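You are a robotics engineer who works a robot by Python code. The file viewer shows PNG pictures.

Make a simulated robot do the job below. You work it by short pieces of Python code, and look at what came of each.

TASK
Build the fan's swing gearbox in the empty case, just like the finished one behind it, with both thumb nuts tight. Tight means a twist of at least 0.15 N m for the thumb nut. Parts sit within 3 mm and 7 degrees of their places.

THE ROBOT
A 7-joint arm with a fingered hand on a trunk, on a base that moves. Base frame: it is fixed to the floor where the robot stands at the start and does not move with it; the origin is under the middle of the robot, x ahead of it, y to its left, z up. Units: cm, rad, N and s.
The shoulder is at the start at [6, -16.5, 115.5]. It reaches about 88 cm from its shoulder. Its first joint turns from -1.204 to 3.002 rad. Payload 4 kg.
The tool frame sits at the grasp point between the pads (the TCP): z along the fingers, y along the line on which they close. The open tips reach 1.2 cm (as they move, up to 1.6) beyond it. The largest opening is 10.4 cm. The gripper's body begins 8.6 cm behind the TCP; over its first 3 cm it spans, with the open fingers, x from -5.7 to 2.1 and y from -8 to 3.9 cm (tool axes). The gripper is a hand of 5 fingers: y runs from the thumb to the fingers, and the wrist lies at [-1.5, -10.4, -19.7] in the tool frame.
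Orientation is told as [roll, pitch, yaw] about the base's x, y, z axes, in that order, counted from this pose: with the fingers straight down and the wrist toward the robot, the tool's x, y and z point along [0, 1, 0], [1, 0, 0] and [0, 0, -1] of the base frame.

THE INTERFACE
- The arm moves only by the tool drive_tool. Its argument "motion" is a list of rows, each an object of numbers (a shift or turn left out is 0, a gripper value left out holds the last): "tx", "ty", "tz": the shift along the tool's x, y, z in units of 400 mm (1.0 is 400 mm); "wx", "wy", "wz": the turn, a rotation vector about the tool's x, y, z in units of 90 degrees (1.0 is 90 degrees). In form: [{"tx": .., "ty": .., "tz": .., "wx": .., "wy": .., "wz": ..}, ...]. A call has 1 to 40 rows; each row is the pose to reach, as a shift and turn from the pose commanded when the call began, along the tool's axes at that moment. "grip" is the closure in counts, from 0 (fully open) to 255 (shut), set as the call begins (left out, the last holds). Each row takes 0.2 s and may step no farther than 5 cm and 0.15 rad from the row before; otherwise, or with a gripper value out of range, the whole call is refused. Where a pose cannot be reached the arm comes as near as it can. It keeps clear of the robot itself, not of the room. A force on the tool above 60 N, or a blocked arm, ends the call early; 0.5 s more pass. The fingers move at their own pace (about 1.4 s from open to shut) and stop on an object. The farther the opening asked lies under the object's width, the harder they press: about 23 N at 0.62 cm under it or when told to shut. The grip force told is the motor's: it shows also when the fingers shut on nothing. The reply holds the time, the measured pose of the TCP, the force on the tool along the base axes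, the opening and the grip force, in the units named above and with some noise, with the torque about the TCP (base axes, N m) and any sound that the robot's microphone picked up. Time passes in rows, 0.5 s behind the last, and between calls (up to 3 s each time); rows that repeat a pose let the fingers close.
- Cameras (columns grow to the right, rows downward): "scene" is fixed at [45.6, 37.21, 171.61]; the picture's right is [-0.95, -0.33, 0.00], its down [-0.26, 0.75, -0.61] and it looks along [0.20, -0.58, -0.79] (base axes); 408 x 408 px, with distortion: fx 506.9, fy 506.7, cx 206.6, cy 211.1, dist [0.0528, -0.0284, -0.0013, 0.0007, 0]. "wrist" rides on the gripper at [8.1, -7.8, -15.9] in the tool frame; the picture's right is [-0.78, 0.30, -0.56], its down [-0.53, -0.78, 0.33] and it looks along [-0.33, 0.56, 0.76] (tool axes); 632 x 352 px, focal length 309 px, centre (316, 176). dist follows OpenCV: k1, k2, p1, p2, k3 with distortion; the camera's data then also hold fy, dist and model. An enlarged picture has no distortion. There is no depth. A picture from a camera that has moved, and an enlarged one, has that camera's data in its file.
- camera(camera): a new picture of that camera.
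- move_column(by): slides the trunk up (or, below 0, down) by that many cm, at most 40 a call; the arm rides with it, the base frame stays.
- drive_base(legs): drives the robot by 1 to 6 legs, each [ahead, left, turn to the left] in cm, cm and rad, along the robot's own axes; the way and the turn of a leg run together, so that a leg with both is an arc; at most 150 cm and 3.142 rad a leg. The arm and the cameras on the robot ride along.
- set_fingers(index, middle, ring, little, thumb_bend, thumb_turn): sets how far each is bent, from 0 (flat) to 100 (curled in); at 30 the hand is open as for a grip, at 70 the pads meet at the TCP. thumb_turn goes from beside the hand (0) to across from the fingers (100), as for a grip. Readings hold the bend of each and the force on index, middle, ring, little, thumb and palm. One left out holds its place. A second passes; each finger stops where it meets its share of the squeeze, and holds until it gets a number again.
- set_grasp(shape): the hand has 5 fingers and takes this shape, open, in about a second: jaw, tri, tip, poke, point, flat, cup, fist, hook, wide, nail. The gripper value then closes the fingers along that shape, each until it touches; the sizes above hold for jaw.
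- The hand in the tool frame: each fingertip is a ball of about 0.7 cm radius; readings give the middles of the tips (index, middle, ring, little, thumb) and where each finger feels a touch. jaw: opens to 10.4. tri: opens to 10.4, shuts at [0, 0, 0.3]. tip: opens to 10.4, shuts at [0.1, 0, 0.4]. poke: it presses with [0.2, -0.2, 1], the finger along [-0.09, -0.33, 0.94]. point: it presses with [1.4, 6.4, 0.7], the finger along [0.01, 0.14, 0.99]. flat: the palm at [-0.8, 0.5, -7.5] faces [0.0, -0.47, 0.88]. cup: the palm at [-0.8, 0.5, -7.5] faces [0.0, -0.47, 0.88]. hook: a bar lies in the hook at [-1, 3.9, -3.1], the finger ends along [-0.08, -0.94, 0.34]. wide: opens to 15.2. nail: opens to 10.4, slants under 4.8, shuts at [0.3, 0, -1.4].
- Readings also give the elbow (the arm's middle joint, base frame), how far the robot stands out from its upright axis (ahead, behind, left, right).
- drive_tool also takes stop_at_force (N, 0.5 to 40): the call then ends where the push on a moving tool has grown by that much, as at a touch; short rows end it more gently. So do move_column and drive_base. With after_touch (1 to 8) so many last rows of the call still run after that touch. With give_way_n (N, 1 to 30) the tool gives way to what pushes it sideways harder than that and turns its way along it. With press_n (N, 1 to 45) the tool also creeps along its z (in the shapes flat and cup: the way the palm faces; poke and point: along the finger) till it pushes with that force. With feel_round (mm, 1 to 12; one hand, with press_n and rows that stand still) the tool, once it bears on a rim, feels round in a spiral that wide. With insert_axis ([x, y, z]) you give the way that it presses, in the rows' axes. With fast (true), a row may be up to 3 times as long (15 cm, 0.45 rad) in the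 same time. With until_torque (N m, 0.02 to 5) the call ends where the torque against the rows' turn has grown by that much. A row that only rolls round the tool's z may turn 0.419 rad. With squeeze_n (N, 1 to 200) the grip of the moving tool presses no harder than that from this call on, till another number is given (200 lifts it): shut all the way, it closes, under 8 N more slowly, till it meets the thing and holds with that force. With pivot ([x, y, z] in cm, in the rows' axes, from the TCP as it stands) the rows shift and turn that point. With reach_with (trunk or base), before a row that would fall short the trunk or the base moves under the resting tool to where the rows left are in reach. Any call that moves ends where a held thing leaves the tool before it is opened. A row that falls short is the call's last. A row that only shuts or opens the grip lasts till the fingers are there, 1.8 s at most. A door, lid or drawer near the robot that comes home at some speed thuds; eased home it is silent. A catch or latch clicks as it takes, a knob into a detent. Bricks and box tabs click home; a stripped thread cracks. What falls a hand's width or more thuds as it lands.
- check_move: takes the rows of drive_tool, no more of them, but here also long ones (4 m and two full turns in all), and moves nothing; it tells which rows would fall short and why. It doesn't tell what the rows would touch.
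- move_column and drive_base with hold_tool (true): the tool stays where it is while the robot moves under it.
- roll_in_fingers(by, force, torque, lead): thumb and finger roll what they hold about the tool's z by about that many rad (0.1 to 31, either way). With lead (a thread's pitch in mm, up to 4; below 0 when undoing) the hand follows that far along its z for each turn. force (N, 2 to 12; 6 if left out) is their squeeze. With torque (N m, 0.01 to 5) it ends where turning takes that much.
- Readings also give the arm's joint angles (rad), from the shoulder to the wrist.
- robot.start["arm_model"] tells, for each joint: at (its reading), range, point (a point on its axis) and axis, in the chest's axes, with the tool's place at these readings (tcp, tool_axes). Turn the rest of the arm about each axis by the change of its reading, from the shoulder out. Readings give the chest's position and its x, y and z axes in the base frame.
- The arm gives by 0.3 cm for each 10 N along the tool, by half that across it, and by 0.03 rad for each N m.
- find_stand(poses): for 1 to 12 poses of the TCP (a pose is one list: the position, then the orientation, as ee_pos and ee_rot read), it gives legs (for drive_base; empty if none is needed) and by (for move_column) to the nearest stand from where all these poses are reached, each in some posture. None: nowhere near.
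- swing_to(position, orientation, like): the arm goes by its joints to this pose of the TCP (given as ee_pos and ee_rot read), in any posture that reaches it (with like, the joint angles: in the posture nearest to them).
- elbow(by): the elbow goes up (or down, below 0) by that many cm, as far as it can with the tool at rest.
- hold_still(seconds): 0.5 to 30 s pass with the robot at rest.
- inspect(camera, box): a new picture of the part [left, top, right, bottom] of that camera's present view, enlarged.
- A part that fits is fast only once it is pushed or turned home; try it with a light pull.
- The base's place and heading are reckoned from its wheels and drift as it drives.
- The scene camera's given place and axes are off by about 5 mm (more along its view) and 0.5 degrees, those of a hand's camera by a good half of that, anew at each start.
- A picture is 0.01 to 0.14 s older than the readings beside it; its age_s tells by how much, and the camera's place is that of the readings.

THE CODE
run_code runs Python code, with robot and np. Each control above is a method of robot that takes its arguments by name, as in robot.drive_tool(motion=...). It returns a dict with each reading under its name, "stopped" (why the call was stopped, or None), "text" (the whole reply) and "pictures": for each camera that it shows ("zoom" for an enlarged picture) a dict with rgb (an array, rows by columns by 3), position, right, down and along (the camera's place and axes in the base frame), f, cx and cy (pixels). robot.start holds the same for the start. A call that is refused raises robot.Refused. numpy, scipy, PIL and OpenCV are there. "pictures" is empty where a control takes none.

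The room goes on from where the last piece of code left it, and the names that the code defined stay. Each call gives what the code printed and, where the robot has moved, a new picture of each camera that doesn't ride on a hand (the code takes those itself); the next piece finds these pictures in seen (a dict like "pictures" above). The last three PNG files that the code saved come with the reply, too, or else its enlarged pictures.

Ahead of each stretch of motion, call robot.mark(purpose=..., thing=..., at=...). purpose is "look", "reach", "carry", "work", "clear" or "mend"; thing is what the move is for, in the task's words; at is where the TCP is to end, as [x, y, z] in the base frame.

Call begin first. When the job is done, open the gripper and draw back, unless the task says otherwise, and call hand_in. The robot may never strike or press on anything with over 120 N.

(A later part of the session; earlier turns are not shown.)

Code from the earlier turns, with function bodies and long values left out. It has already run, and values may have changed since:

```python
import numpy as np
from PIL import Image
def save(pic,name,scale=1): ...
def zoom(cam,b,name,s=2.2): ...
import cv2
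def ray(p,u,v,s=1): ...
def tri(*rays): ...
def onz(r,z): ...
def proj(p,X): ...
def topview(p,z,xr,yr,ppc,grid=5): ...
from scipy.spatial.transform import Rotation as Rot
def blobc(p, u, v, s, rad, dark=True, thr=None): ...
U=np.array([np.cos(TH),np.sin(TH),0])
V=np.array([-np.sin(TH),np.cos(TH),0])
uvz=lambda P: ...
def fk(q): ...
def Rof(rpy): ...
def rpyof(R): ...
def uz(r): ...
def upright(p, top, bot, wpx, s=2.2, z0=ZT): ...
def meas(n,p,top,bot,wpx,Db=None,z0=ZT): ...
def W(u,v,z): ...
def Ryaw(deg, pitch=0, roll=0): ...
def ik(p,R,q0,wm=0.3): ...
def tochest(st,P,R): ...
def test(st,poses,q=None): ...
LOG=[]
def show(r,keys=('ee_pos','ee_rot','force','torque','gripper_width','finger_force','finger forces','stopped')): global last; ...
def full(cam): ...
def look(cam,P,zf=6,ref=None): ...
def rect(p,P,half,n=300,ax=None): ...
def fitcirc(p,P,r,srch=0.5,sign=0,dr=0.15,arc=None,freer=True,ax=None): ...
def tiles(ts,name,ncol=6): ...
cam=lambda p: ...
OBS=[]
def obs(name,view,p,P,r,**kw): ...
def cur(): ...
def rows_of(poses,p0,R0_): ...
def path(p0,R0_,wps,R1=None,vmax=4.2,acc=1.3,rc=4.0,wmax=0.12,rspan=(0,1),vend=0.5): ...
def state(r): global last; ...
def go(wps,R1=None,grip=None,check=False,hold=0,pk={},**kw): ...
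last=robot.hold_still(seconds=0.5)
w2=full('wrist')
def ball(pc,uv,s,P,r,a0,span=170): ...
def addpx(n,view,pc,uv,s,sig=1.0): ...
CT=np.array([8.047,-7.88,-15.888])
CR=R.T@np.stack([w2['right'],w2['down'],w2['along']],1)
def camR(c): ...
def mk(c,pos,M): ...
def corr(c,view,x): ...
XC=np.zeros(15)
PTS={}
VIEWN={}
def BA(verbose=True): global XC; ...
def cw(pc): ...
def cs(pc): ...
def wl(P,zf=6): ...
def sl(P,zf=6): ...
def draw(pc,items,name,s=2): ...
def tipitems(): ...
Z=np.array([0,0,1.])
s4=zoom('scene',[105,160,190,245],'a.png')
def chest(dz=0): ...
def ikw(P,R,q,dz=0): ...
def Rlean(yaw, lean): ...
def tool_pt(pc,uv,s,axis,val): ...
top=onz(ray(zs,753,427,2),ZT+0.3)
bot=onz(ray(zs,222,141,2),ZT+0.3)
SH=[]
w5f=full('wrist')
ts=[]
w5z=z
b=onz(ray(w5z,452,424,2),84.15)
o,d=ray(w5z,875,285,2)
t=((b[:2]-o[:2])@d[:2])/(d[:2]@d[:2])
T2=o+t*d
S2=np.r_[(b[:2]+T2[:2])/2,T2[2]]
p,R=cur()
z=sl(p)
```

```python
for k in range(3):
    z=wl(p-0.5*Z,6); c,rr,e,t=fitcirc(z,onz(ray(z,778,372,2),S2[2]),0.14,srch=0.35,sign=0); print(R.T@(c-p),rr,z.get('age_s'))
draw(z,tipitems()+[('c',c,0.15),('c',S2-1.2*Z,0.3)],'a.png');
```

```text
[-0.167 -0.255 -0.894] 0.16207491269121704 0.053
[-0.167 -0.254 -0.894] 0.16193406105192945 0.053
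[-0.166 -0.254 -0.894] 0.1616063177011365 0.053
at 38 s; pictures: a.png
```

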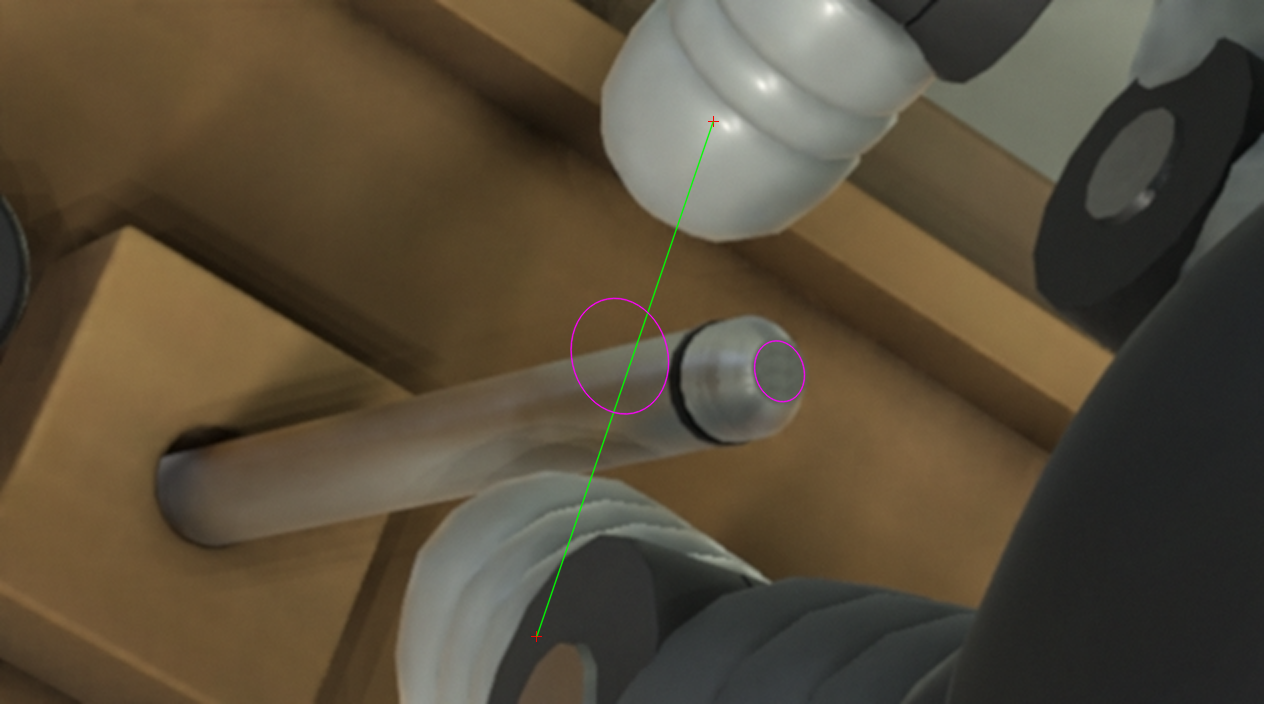

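```python
p,R=cur()
go([p-0.28*V-0.15*U-0.15*Z],Ryaw(0),hold=1)
p,R=cur()
def topT(guess):
    p,R=cur(); z=wl(p-0.5*Z,6); c,rr,e,t=fitcirc(z,guess,0.16,srch=0.4,sign=0,freer=False); return z,c,R.T@(c-p)
z,c,ct=topT(c); print('top in tool',ct)
```

```text
uvz [89.156  5.423 89.2  ] rpy [ 0.1 -0.6 -0.3] F [0.7, 0.4, -0.2] T [-0.03, -0.01, 0.02] w 1.79 ff 0.1 [0.0, 0.1, 0.0, 0.0, 0.0, 0.1] tips [0.01, 1.45, 0.38] [0.0, -1.59, 0.32] elbow [ 52. -13. 114.] q [ 1.41  0.93 -1.58  1.2  -2.1   0.92 -2.28] stop None
   >> joints allow a turn about the tool's z of: [1.396, -0.349]
top in tool [ 0.533 -0.475 -0.949]
at 39 s; pictures: scene, 107_zoom.png
```

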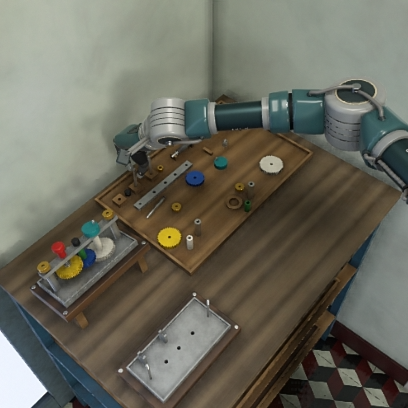

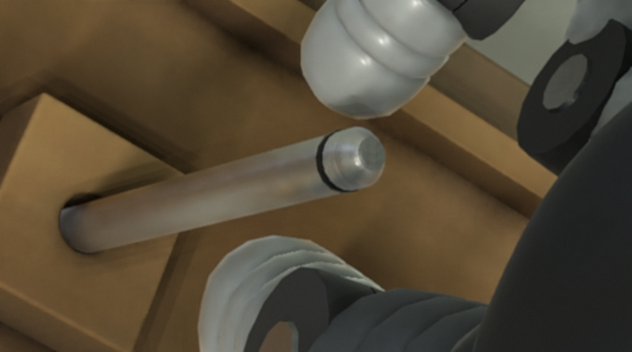

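```python
c,rr,e,t=fitcirc(z,onz(ray(z,371,152),S2[2]),0.16,srch=0.05,sign=0,freer=False); print(R.T@(c-p), uvz(c))
hb=onz(ray(z,85,223),84.15); print('hole',R.T@(hb-p),uvz(hb))
```

```text
[ 0.154 -0.114 -0.945] [89.033  5.577 90.144]
hole [0.423 0.087 5.052] [89.295  5.851 84.15 ]
at 39 s; pictures: none, as the robot has not moved
```

```python
def still(n,**kw): return state(robot.drive_tool(motion=[{}]*n,**kw))
still(5,grip=255,squeeze_n=3)
p,R=cur(); za=wl(p-0.5*Z,6); i1=draw(za,tipitems(),None,1)
state(robot.hold_still(seconds=2))
p,R=cur(); zb_=wl(p-0.5*Z,6); i2=draw(zb_,tipitems(),None,1)
Image.fromarray(np.vstack([i1,i2])).resize((948,1056)).save('a.png')
```

```text
uvz [89.154  5.455 89.21 ] rpy [ 0.1 -0.6 -0.3] F [-0.6, -0.9, -0.3] T [-0.06, -0.04, 0.01] w 0.35 ff 3.1 [3.1, 0.1, 0.0, 0.1, 3.0, 0.0] tips [0.06, 0.81, 0.36] [0.03, -1.02, 0.28] elbow [ 52. -13. 114.] q [ 1.41  0.93 -1.58  1.2  -2.1   0.92 -2.28] stop None
   >> mean force: [0.31, -0.27, 0.15]
   >> touch: [[0.2, 0.18, 0.41], -, -, -, [0.1, -0.41, 0.21]]
   >> joints allow a turn about the tool's z of: [1.396, -0.349]
uvz [89.154  5.455 89.21 ] rpy [ 0.1 -0.6 -0.3] F [0.5, -1.2, -0.1] T [0.01, -0.06, 0.0] w 0.35 ff 3.0 [3.2, 0.1, 0.0, 0.1, 3.1, 0.1] tips [0.06, 0.81, 0.36] [0.03, -1.02, 0.28] elbow [ 52. -13. 114.] q [ 1.41  0.93 -1.58  1.2  -2.1   0.92 -2.28] stop None
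   >> mean force: [0.22, -0.03, -0.1]
   >> touch: [[0.19, 0.2, 0.46], -, -, -, [0.06, -0.34, 0.22]]
at 43 s; pictures: scene, a.png
```

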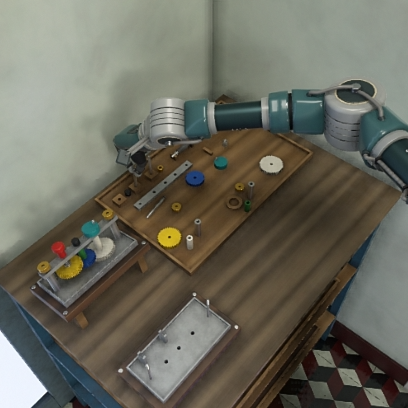

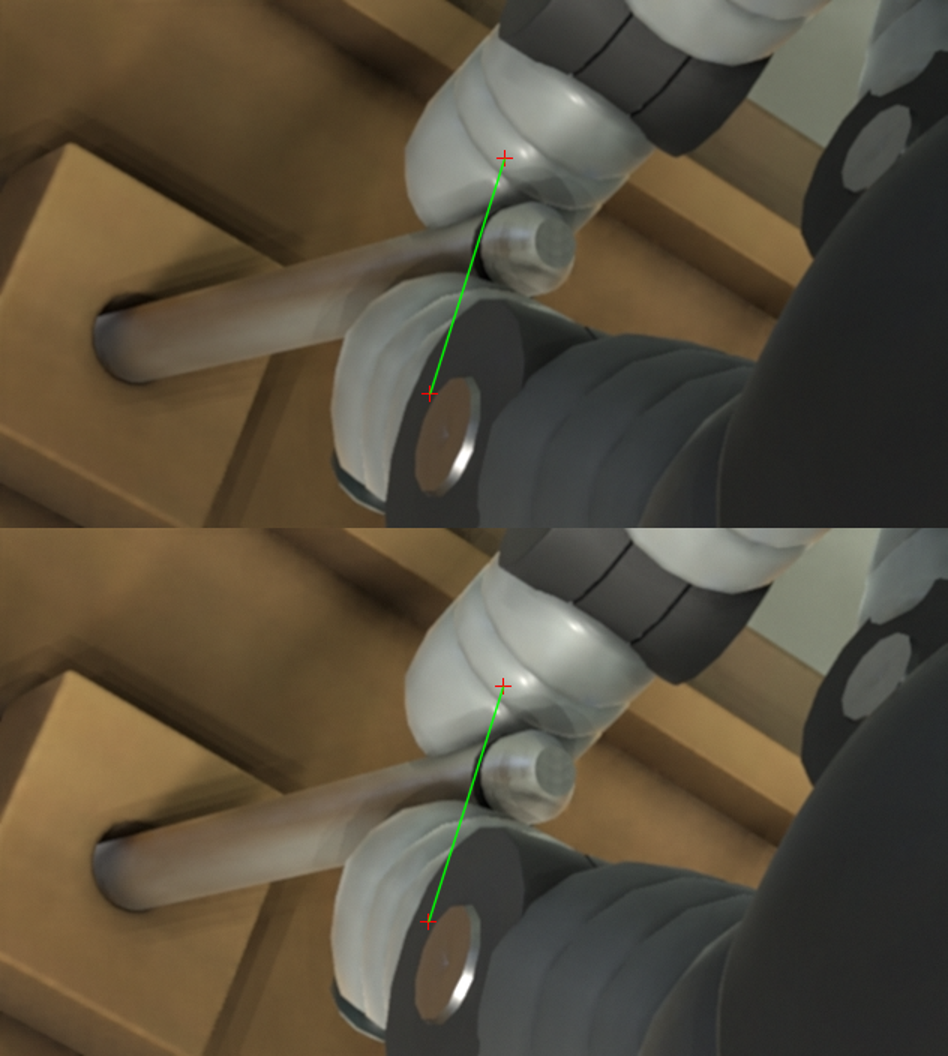

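```python
H1,H2,H3=[PTS[n].copy() for n in ('h1','h2','h3')]
robot.mark(purpose='carry',thing='second shaft',at=list(H3+5.2*Z))
p,R=cur()
go([p+2.4*Z+0.05*V+0.05*U],R,pk=dict(vmax=0.8,acc=0.3,vend=0.3))
p,R=cur(); w6=wl(p-3*Z,4); draw(w6,tipitems()+[('l',[p,p-6.2*Z],(255,255,0))],'a.png')
s6=sl(p-3*Z); draw(s6,tipitems()+[('l',[p,p-6.2*Z],(255,255,0))],'b.png');
```

```text
uvz [89.255  5.58  91.59 ] rpy [ 0.1 -0.6 -0.3] F [0.1, 0.4, -0.6] T [0.01, 0.0, 0.02] w 0.22 ff 2.9 [3.1, 0.0, 0.0, 0.0, 3.1, 0.0] tips [0.06, 0.81, 0.36] [0.03, -1.02, 0.28] elbow [ 51. -13. 115.] q [ 1.44  0.94 -1.57  1.21 -2.08  0.96 -2.31] stop None
   >> touch: [[0.22, 0.18, 0.41], -, -, -, [0.19, -0.44, 0.22]]
   >> joints allow a turn about the tool's z of: [1.396, -0.349]
at 44 s; pictures: scene, a.png, b.png
```

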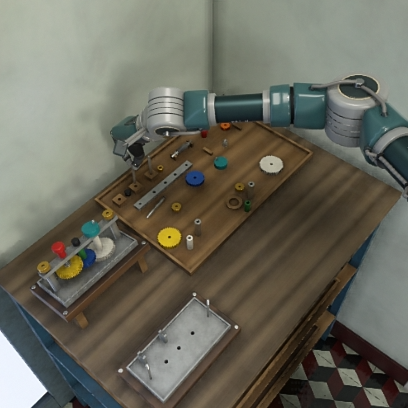

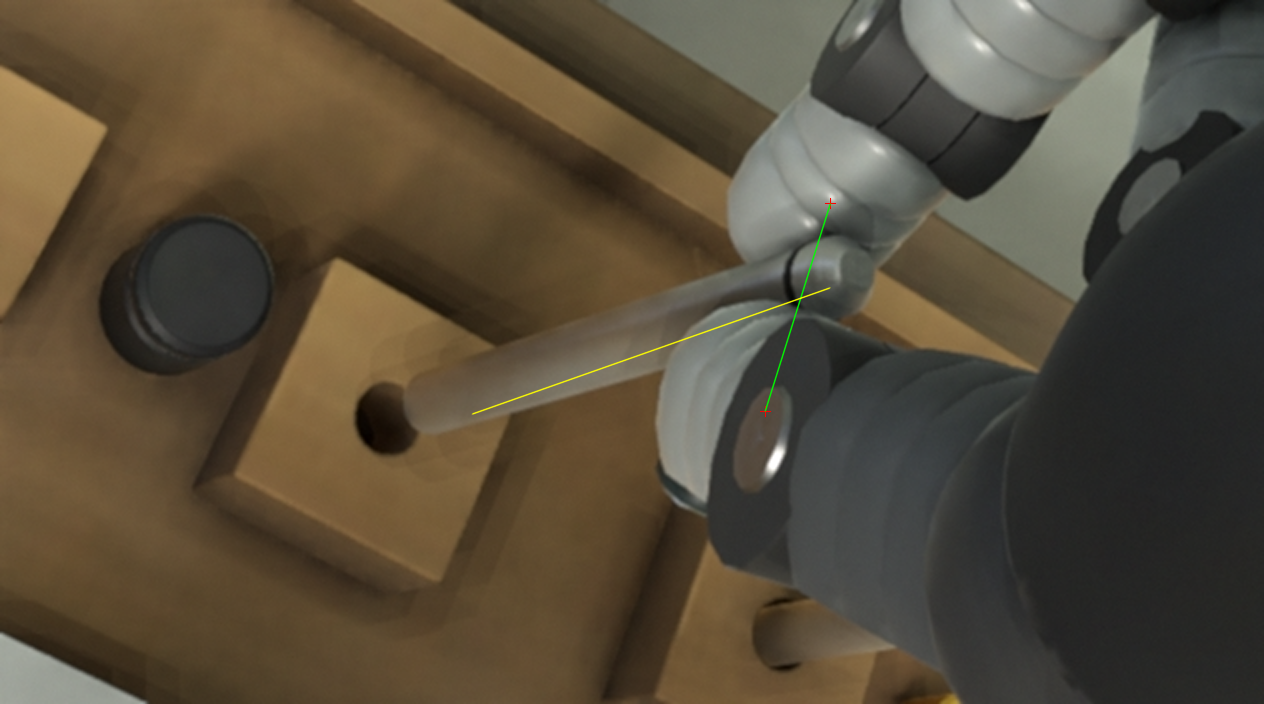

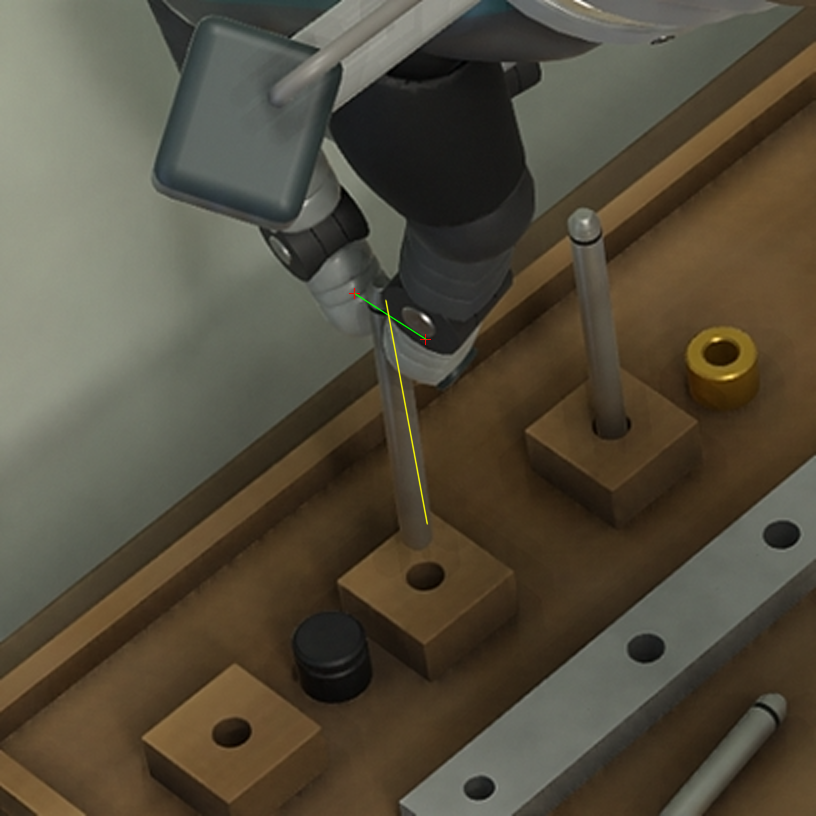

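```python
def rodfit(z,guess_top,guess_bot,ztop,L=6.9,plot=None):
    """top face centre and lower shoulder centre in the tool frame from one wrist picture"""
    p,R=cur(); ax=(R[:,1],R[:,0])
    ct,_,e1,t1=fitcirc(z,p+R@guess_top,0.16,srch=0.06,sign=0,freer=False,ax=ax)
    d=p+R@guess_bot-z['position']; a0=np.degrees(np.arctan2(-d@ax[1],-d@ax[0]))
    cb,_,e2,t2=fitcirc(z,p+R@guess_bot,0.3,srch=0.15,sign=0,freer=False,ax=ax,arc=(a0-85,a0+85))
    return R.T@(ct-p),R.T@(cb-p),[t1,t2]
gt=tool_pt(w6,(857,269),2,2,-0.945); gb=tool_pt(w6,(433,402),2,2,5.95)
ct,cb,ts=rodfit(w6,gt,gb,-0.945); print(gt,gb,ct,cb,'scene',tool_pt(s6,(416,536),2,2,5.95)); tiles(ts,'b.png')
def upright_R(R,dT):
    d=R@dT/np.linalg.norm(dT); ax=np.cross(d,-Z); return Rot.from_rotvec(ax/np.linalg.norm(ax)*np.arcsin(np.linalg.norm(ax))).as_matrix()@R
Rp=upright_R(Ryaw(0),cb-ct); tipT=cb+(cb-ct)/np.linalg.norm(cb-ct)*0.25
tgt=H3+0.9*Z-Rp@tipT; print(uvz(tgt),np.degrees(rpyof(Rp)))
wps=[W(89,5.6,96.5),W(72,9,98.8),tgt*[1,1,0]+99*Z,tgt]
for q,_ in path(p,R,wps,Rp,rc=5,vmax=3.2,acc=0.7): print(uvz(q),end='')
```

```text
[ 0.324 -0.223 -0.945] [ 0.49  -0.236  5.95 ] [ 0.319 -0.23  -0.945] [ 0.504 -0.241  5.95 ] scene [ 0.474 -0.306  5.95 ]
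[55.728 23.749 91.777] [ -1.54   -0.095 -21.499]
[89.213  5.584 92.407][89.136  5.59  93.884][88.242  5.757 95.742][85.744  6.252 96.858][82.731  6.854 97.348][79.706  7.459 97.757][76.681  8.067 98.166][73.721  8.952 98.515][70.954 10.348 98.743][68.466 12.209 98.843][66.157 14.296 98.872][63.851 16.387 98.9  ][61.545 18.477 98.929][59.239 20.567 98.95 ][56.995 22.6   98.357][55.785 23.697 96.211][55.728 23.749 94.074][55.728 23.749 92.595][55.728 23.749 91.777]
at 44 s; pictures: b.png
```

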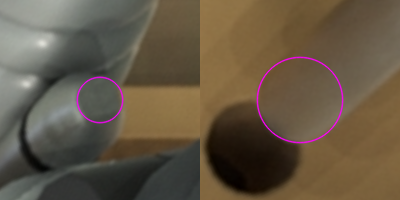

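```python
CPOS=lambda: CT+CR@XC[6:9]
def along(PT_,z): c=CPOS(); return c+(PT_-c)*(z-c[2])/(PT_[2]-c[2])
ct=along(ct,-0.72); cb=along(cb,6.13); print(ct,cb)
Rp=upright_R(Ryaw(0),cb-ct); tipT=cb+(cb-ct)/np.linalg.norm(cb-ct)*0.25
tgt=H3+0.9*Z-Rp@tipT
wps=[W(89,5.6,97),W(72,9,99.3),tgt*[1,1,0]+99.3*Z,tgt]
go(wps,Rp,pk=dict(rc=5,vmax=3.2,acc=0.7,vend=0.3))
p,R=cur(); w7=wl(p-3.5*Z,4); draw(w7,tipitems()+[('c',H3,0.34),('c',p+R@cb,0.3,(255,255,0)),('c',p+R@ct,0.16,(255,255,0))],'a.png');
```

```text
[ 0.201 -0.116 -0.72 ] [ 0.441 -0.179  6.13 ]
uvz [55.367 23.862 92.08 ] rpy [-2.2 -0.3  0. ] F [0.3, -0.2, 0.1] T [-0.03, 0.02, 0.01] w 0.22 ff 3.0 [3.0, 0.1, 0.0, 0.0, 3.0, 0.0] tips [0.06, 0.81, 0.36] [0.0, -0.9, 0.26] elbow [ 54.  -7. 115.] q [ 1.51  0.74 -1.7   2.3  -2.31  1.75 -1.24] stop None
   >> touch: [[0.17, 0.16, 0.36], -, -, -, [0.19, -0.31, 0.32]]
   >> joints allow a turn about the tool's z of: [4.712, -1.396]
at 49 s; pictures: scene, a.png
```

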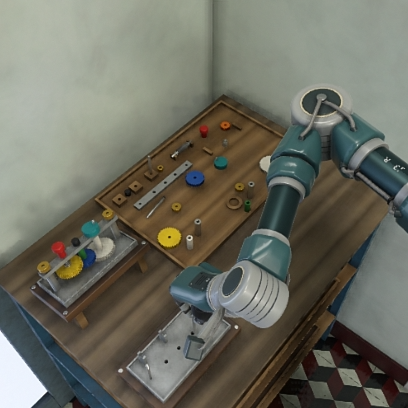

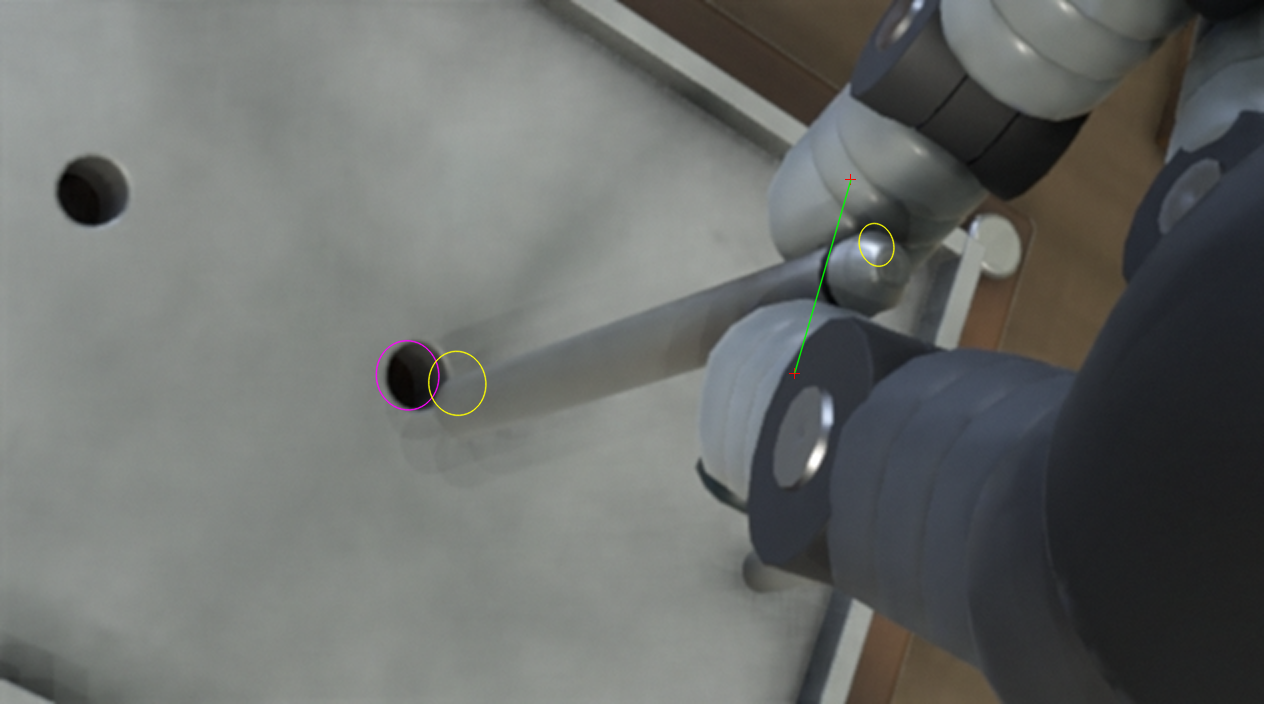

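```python
def orth(M): u,_,vt=np.linalg.svd(M); return u@vt
CR=orth(CR)
def toolof(raw):
    R=orth(camR(raw))@CR.T; return raw['position']-R@CT,R
POSE=None
def cur():
    return POSE if POSE is not None else (np.array(last['ee_pos'],float),Rof(last['ee_rot']))
_state=state
def state(r):
    global POSE; POSE=None; return _state(r)
def wl(P,zf=6):
    global POSE
    p,R=cur(); ref=cw(mk(w2,p+R@CT,R@CR)); raw=look('wrist',P,zf,ref=ref); POSE=toolof(raw)
    d=cw(raw); d['raw']=raw; d['tool']=POSE; return d
def enh(im,lo=1,hi=99):
    a,b=np.percentile(im,[lo,hi]); return np.clip((im.astype(float)-a)/(b-a)*255,0,255).astype(np.uint8)
p0_,R0x=cur()
z=wl(H3+0.5*Z,6); p,R=cur(); print(uvz(p),uvz(p0_),np.degrees(Rot.from_matrix(R@R0x.T).as_rotvec()))
ch,rr,e,t=fitcirc(z,H3,0.34,sign=1,freer=False,srch=0.3); print('hole',uvz(ch),uvz(H3))
im=draw(z,[('c',ch,0.34),('c',p+R@cb,0.3,(255,255,0))],None); Image.fromarray(enh(im,5,95)).save('a.png')
Image.fromarray(cv2.resize(enh(z['rgb'][110:250,220:470],20,99),None,fx=5,fy=5,interpolation=cv2.INTER_CUBIC)).save('b.png')
```

```text
[55.201 23.761 92.202] [55.367 23.862 92.08 ] [-0.002 -0.053  0.007]
hole [55.535 23.997 84.665] [55.497 24.093 84.665]
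at 49 s; pictures: a.png, b.png
```

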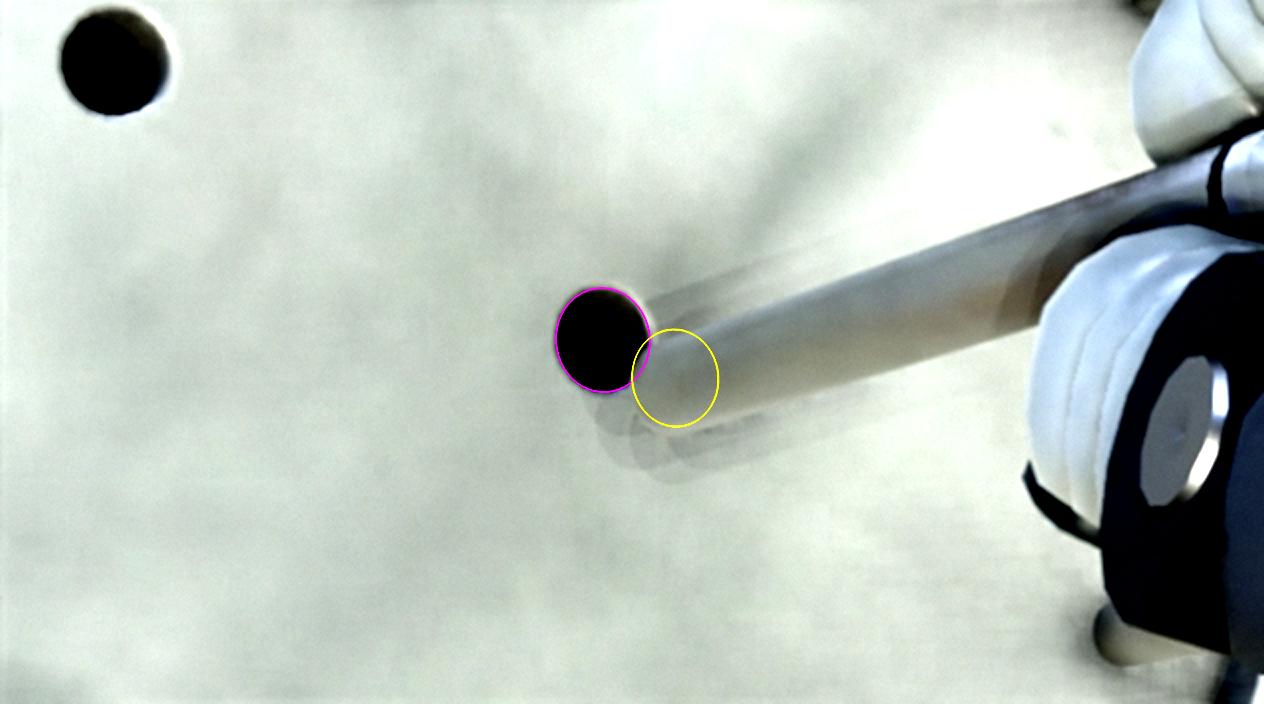

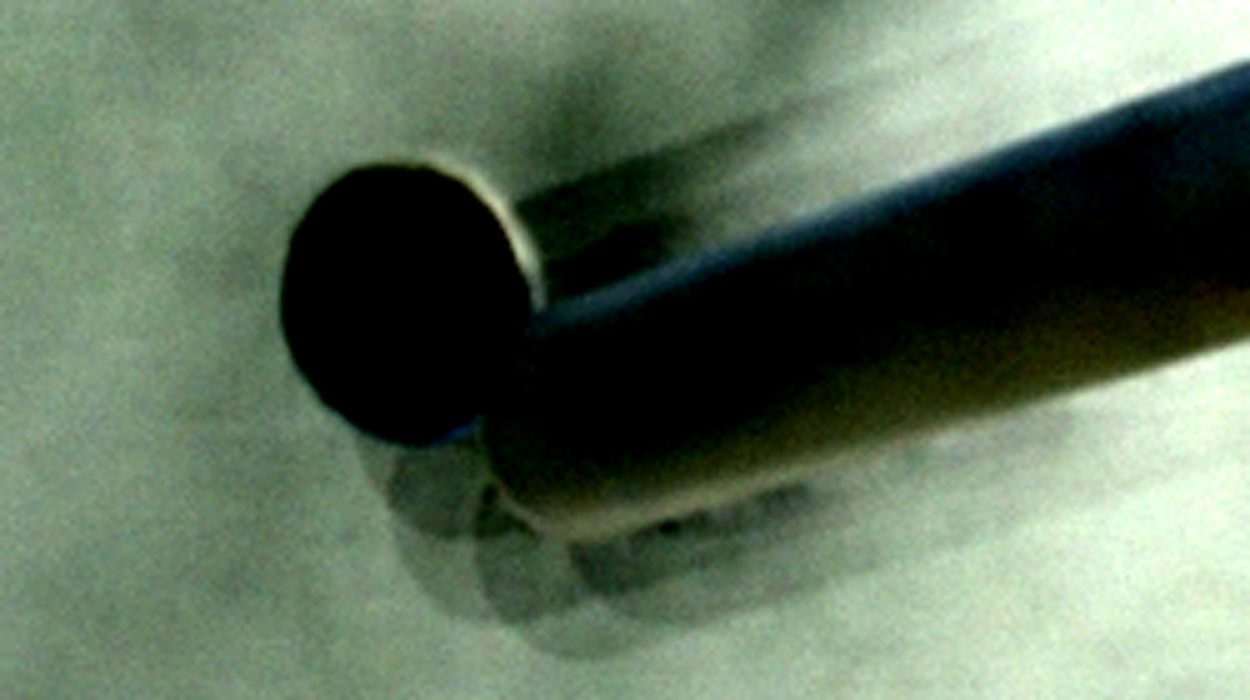

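```python
state(robot.hold_still(seconds=0.5)); print(last['t'],last['chest position'])
p1,R1=cur(); z=wl(H3+0.5*Z,6); p,R=cur(); print(uvz(p),uvz(p1),np.degrees(Rot.from_matrix(R@R1.T).as_rotvec()))
ch,rr,e,t=fitcirc(z,H3,0.34,sign=1,freer=False,srch=0.3); print('hole',uvz(ch),uvz(H3))
d=p+R@cb-z['position']; ax=(R[:,1],R[:,0]); a0=np.degrees(np.arctan2(-d@ax[1],-d@ax[0]))
c2,_,e2,t2=fitcirc(z,p+R@cb,0.3,srch=0.1,sign=0,freer=False,ax=ax,arc=(a0-100,a0+100)); print(R.T@(c2-p),cb,uvz(c2)); tiles([t,t2],'a.png')
for l in LOG[-8:]: print(l['t'],l['ee_pos'],l['chest position'],l['trunk travel left (down, up)'])
```

```text
uvz [55.373 23.875 92.11 ] rpy [-2.2 -0.3  0. ] F [-0.3, 0.9, -0.1] T [0.0, -0.02, -0.01] w 0.22 ff 2.8 [3.0, 0.1, 0.1, 0.1, 3.0, 0.0] tips [0.06, 0.81, 0.36] [0.0, -0.9, 0.26] elbow [ 54.  -7. 115.] q [ 1.51  0.74 -1.7   2.3  -2.31  1.75 -1.24] stop None
   >> mean force: [-0.08, -0.08, -0.2]
   >> touch: [[0.23, 0.22, 0.42], -, -, -, [0.29, -0.31, 0.24]]
49.0 [15.76, 11.02, 117.03]
[55.193 23.773 92.231] [55.373 23.875 92.11 ] [ 0.009 -0.074  0.013]
hole [55.517 23.999 84.665] [55.497 24.093 84.665]
[ 0.421 -0.223  6.13 ] [ 0.441 -0.179  6.13 ] [55.008 23.958 86.088]
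37.6 [85.14, -27.27, 89.24] [15.75, 10.8, 118.02] [-67.5, 23.5]
38.5 [85.14, -27.28, 89.25] [15.75, 10.8, 118.02] [-67.5, 23.5]
39.1 [84.94, -27.63, 89.2] [15.74, 10.79, 118.02] [-67.5, 23.5]
40.9 [84.95, -27.6, 89.21] [15.75, 10.8, 118.02] [-67.5, 23.5]
42.9 [84.95, -27.6, 89.21] [15.75, 10.8, 118.02] [-67.5, 23.5]
44.2 [85.09, -27.52, 91.59] [15.75, 10.8, 118.02] [-67.5, 23.5]
48.5 [60.26, 1.91, 92.08] [15.77, 11.01, 117.03] [-67.5, 23.5]
49.0 [60.27, 1.92, 92.11] [15.76, 11.02, 117.03] [-66.5, 24.5]
at 49 s; pictures: scene, a.png
```

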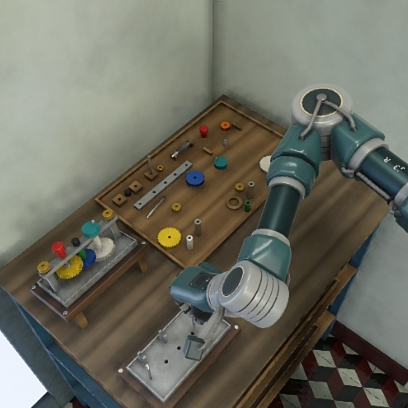

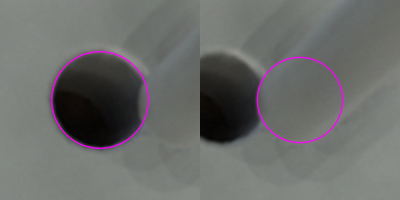

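```python
cb=R.T@(c2-p)
def rel(d,R1=None,**kw):
    p,R=cur(); return go([p+d],R if R1 is None else R1,**kw)
def rodview(H,cb,name='a.png'):
    z=wl(H+0.5*Z,6); p,R=cur()
    d=p+R@cb-z['position']; ax=(R[:,1],R[:,0]); a0=np.degrees(np.arctan2(-d@ax[1],-d@ax[0]))
    ch,rr,e,t=fitcirc(z,H,0.34,sign=1,freer=False,srch=0.15,arc=(20,260)); 
    c2=p+R@cb; print('hole',uvz(ch),'shoulder',uvz(c2),'diff',uvz(ch-c2))
    im=draw(z,[('c',ch,0.34),('c',c2,0.3,(255,255,0)),('p',np.r_[c2[:2],H[2]])],None); Image.fromarray(enh(im,1,99)).save(name); return ch,c2
rel(np.r_[(ch-c2)[:2],-0.95],pk=dict(vmax=0.5,acc=0.3,vend=0.25),hold=1)
ch,c2=rodview(H3,cb)
```

```text
uvz [55.973 23.908 91.15 ] rpy [-2.2 -0.3  0. ] F [-0.7, 0.0, 0.2] T [0.0, 0.02, 0.02] w 0.22 ff 3.4 [3.0, 0.1, 0.1, 0.1, 3.0, 0.0] tips [0.06, 0.81, 0.36] [0.0, -0.9, 0.26] elbow [ 54.  -7. 115.] q [ 1.49  0.74 -1.71  2.28 -2.34  1.73 -1.24] stop None
   >> touch: [[0.23, 0.23, 0.49], -, -, -, [0.2, -0.31, 0.35]]
   >> joints allow a turn about the tool's z of: [4.712, -1.222]
hole [55.716 23.945 84.665] shoulder [55.802 24.03  85.025] diff [-0.087 -0.085 -0.36 ]
at 50 s; pictures: scene, a.png
```

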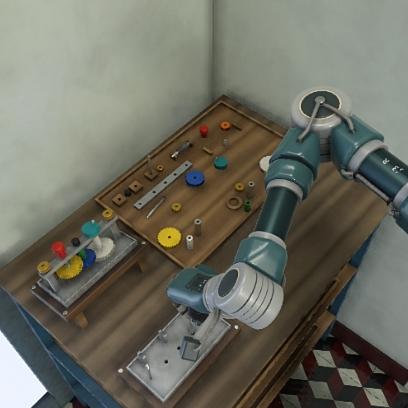

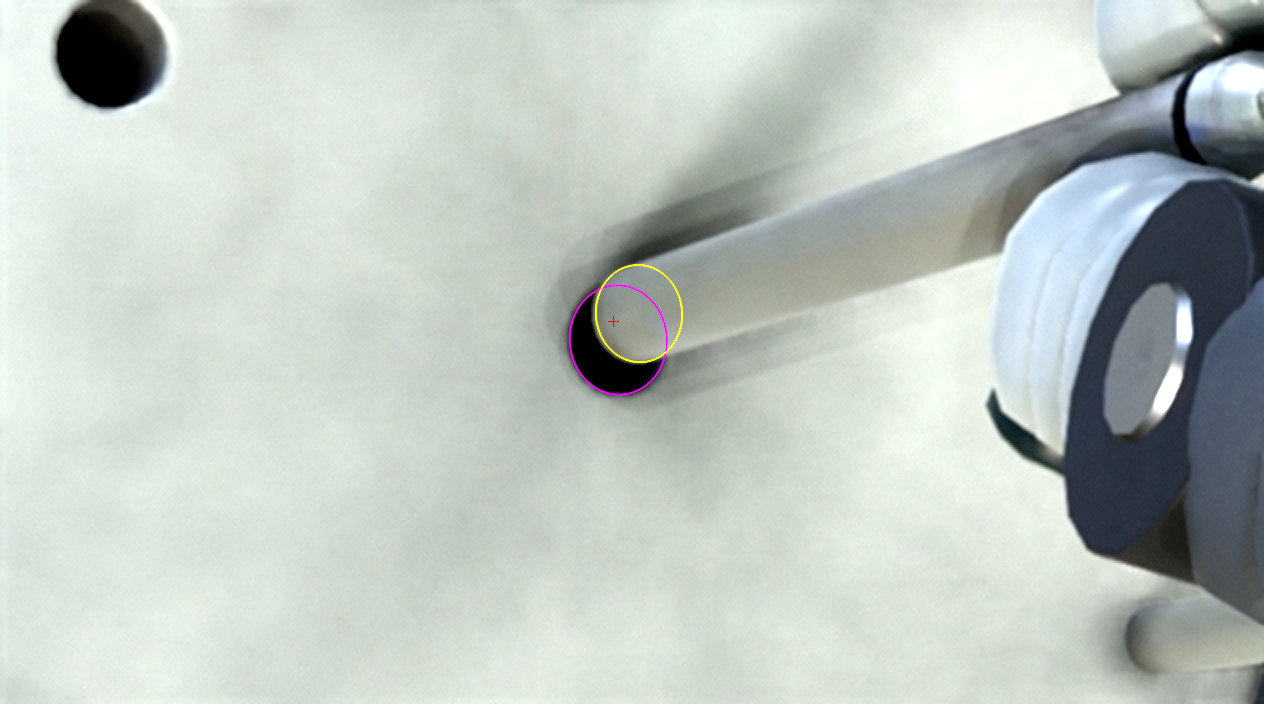

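```python
p,R=cur(); d=np.r_[(ch-c2)[:2]*0.8,0]
go([p+d-0.15*Z,p+d-1.6*Z],R,pk=dict(vmax=0.2,acc=0.3,vend=0.15,rc=0.1),stop_at_force=2.5)
ch,c2=rodview(H3,cb)
```

```text
uvz [55.978 23.813 90.16 ] rpy [-2.2 -0.3  0. ] F [-0.2, 0.6, 0.4] T [0.01, 0.0, -0.01] w 0.18 ff 3.0 [2.7, 0.0, 0.1, 0.1, 2.7, 0.0] tips [0.1, 0.78, 0.55] [0.18, -0.87, 0.41] elbow [ 54.  -7. 114.] q [ 1.48  0.74 -1.72  2.27 -2.37  1.72 -1.24] stop stopped in row 8: the force on the tool changed by as much as was asked; the commanded pose now lies on the row's line, as far along as the tool got
   >> touch: [[0.39, 0.27, 0.34], -, -, -, [0.24, -0.23, 0.28]]
   >> joints allow a turn about the tool's z of: [4.712, -1.222]
   >> stopped in row 8: the force on the tool changed by as much as was asked; the commanded pose now lies on the row's line, as far along as the tool got
hole [55.605 24.11  84.665] shoulder [55.715 24.077 84.04 ] diff [-0.11   0.033  0.625]
at 52 s; pictures: scene, a.png
```

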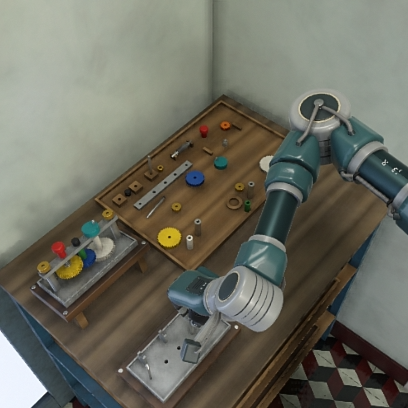

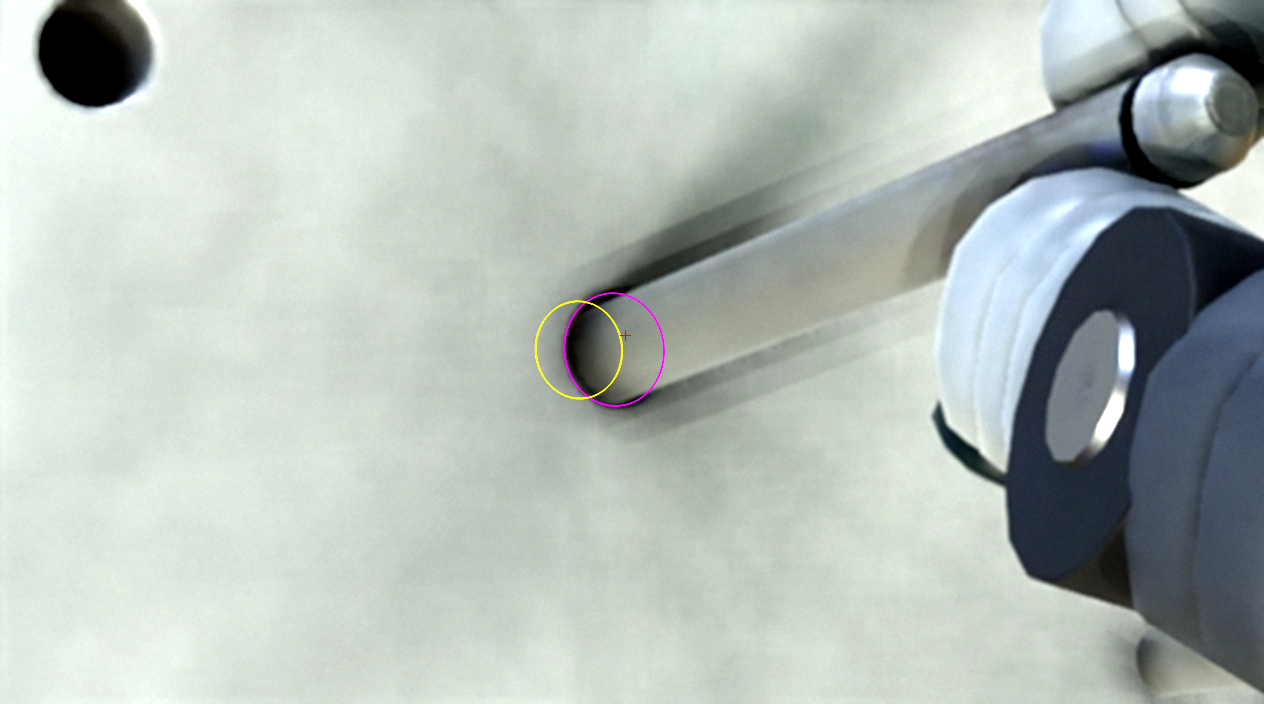

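```python
def cur(): return np.array(last['ee_pos'],float),Rof(last['ee_rot'])
def eecam(raw):
    p,R=cur(); return mk(raw,p+R@CT,R@CR)
def wl(P,zf=6):
    p,R=cur(); ref=cw(mk(w2,p+R@CT,R@CR)); raw=look('wrist',P,zf,ref=ref)
    e=eecam(raw); d=cw(e); d['raw']=raw; d['ee']=e; d['tool']=(p,R); return d
p,R=cur(); d=-0.3*U-0.04*V
go([p+d+0.03*Z,p+d-0.5*Z],R,pk=dict(vmax=0.15,acc=0.3,vend=0.15,rc=0.05),stop_at_force=2.5)
ch,c2=rodview(H3,cb)
```

```text
uvz [55.644 23.842 89.62 ] rpy [-2.2 -0.4  0.1] F [0.0, -1.5, 0.4] T [-0.01, 0.01, 0.0] w 0.15 ff 2.9 [1.1, 0.0, 0.0, 0.0, 1.4, 0.0] tips [0.14, 0.39, 0.24] [0.03, -0.59, 0.23] elbow [ 54.  -7. 114.] q [ 1.46  0.74 -1.74  2.27 -2.38  1.72 -1.23] stop None
   >> touch: [[0.37, -0.1, 0.44], -, -, -, [0.52, -0.26, 0.16]]
   >> joints allow a turn about the tool's z of: [4.712, -1.396]
hole [55.633 24.062 84.665] shoulder [55.464 24.024 83.477] diff [0.169 0.039 1.188]
at 54 s; pictures: scene, a.png
```

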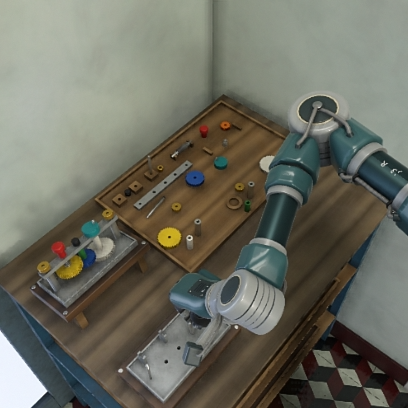

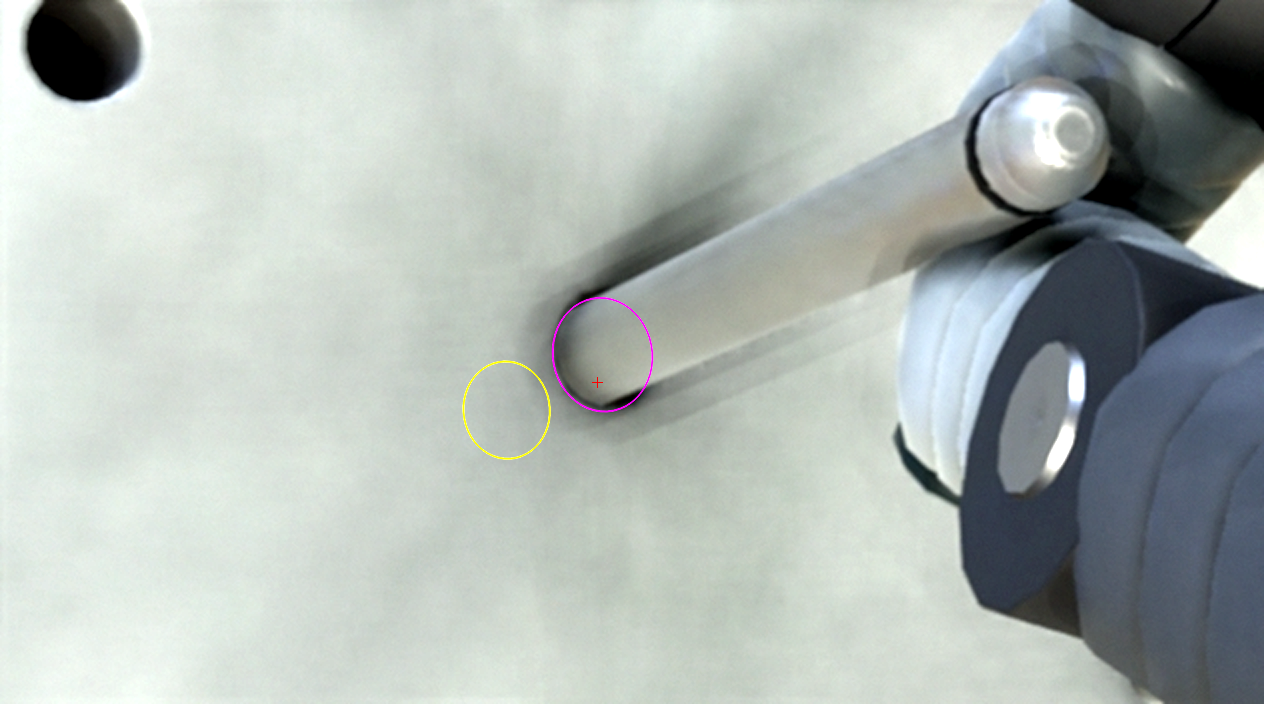

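```python
robot.mark(purpose='clear',thing='second shaft',at=list(H3+12*Z))
pz,Rz=za['raw']['position'] if 'raw' in za else None,None
def tool_pt2(pc,uv,s,axis,val):
    # uses the fixed camera-in-tool pose
    x=((uv[0]+.5)/s-.5-pc['cx'])/pc['f']; y=((uv[1]+.5)/s-.5-pc['cy'])/pc['f']
    d=CR@Rot.from_rotvec(XC[9:12]).as_matrix()@np.array([x,y,1]); o=CPOS(); return o+d*(val-o[axis])/d[axis]
print('thumb IP',tool_pt2(za,(447,437),1.5,0,1.05),'middle DIP',tool_pt2(za,(877,148),1.5,0,-0.2),'index DIP',tool_pt2(w6,(858,22),2,0,0.95))
G=top+3.2*(bot-top)/np.linalg.norm(bot-top); yawS=np.degrees(np.arctan2(-(bot-top)@U,(bot-top)@V)); print(uvz(G),yawS)
q=np.array(last['joint angles'])
for ln in (0,-20,-40): q,e,el=ikw(G,Rlean(yawS,ln),q); print(ln,e,q,el)
for f in np.linspace(0,1,6)[1:]:
    q,e,el=ikw(G*(1-f)+f*(H2+4*Z)+8*np.sin(np.pi*f)*Z,Rlean(yawS+f*(50-yawS),-40+90*f),q); print(round(f,1),round(e,2),np.round(q,2),el)
p,R=cur()
wps=[p+7*Z+0.3*U-0.3*V,W(70,14,98),G+9*Z,G+4*Z]
go(wps,Rlean(yawS,-40),check=True,pk=dict(rc=5,rspan=(0.15,0.9)))
```

```text
thumb IP [ 1.05  -2.204 -2.053] middle DIP [-0.2    0.028 -3.597] index DIP [ 0.95   1.547 -0.982]
[82.128  6.373 83.26 ] 10.313403699222054
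0 0.0009083314632393742 [ 1.326  1.064 -1.639  1.45  -2.162  0.788 -2.267] [ 49.075 -17.167 112.424]
-20 0.0047618834594666745 [ 1.14   1.131 -1.429  1.348 -1.692  0.566 -2.603] [ 46.935 -19.277 110.447]
-40 0.5854872970442151 [ 0.516  0.918 -0.402  1.205 -1.569  0.824 -2.992] [ 43.091 -17.146  99.393]
0.2 0.0 [ 1.04  1.2  -1.18  1.6  -1.73  0.73 -2.59] [ 45.075 -21.222 110.518]
0.4 0.0 [ 1.39  1.17 -1.48  1.89 -2.05  0.98 -2.34] [ 47.155 -19.843 114.453]
0.6 0.0 [ 1.59  1.01 -1.71  2.1  -2.29  1.25 -2.19] [ 50.692 -15.366 117.164]
0.8 0.0 [ 1.75  0.69 -2.02  2.22 -2.47  1.48 -1.98] [ 54.68   -5.683 121.036]
1.0 0.01 [ 1.83  0.15 -2.35  2.19 -2.47  1.66 -1.67] [ 53.965  11.95  124.508]
14 every row is in reach
fingertips at the last pose, as now bent (base frame): [[79.2, -24.0, 87.0], [77.6, -28.1, 90.7], [77.0, -29.9, 90.2], [76.7, -31.0, 89.9], [78.2, -24.0, 87.0]]
at 54 s; pictures: scene
```

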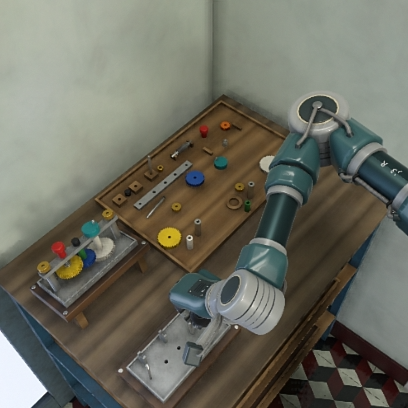

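```python
still(2,grip=205)
robot.mark(purpose='mend',thing='dropped shaft',at=list(G+0.6*Z))
RS=Rlean(yawS,-35); PC=np.array([0.06,-0.08,0.32])   # middle of the pinch in the tool frame
tg=G+0.4*Z-RS@PC
p,R=cur()
go([p+7*Z+0.2*U-0.3*V,W(70,14,98),tg+9*Z,tg+2.6*Z],RS,pk=dict(rc=5,rspan=(0.15,0.9)),hold=1)
p,R=cur()
w8=wl(G+1*Z,2.6); draw(w8,tipitems()+[('l',[top,bot])],'a.png')
s8=sl(G+1*Z); draw(s8,tipitems()+[('l',[top,bot])],'b.png');
s9=sl(H3+3*Z); draw(s9,[('c',H3,0.34),('c',H3+6.1*Z,0.16)],'c.png');
```

```text
uvz [55.633 23.87  89.58 ] rpy [-2.2 -0.3  0.1] F [0.0, -1.0, 0.2] T [0.01, -0.01, -0.02] w 2.03 ff 0.1 [0.1, 0.0, 0.0, 0.1, 0.0, 0.0] tips [0.02, 1.73, 0.46] [-0.11, -1.85, 0.29] elbow [ 54.  -7. 114.] q [ 1.46  0.74 -1.74  2.27 -2.39  1.72 -1.22] stop None
   >> mean force: [-0.09, -0.27, 0.26]
   >> joints allow a turn about the tool's z of: [4.712, -1.396]
uvz [82.112  5.98  86.52 ] rpy [35.   0.1 10.2] F [0.8, 0.3, -0.8] T [-0.02, 0.01, -0.01] w 2.07 ff 0.2 [0.0, 0.0, 0.1, 0.0, 0.0, 0.0] tips [0.02, 1.73, 0.46] [-0.11, -1.85, 0.29] elbow [ 46. -21. 111.] q [ 1.18  1.19 -1.48  1.3  -1.1   0.5  -2.99] stop None
   >> joints allow a turn about the tool's z of: [2.094, 0.0]
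at 59 s; pictures: scene, a.png, b.png, c.png
```

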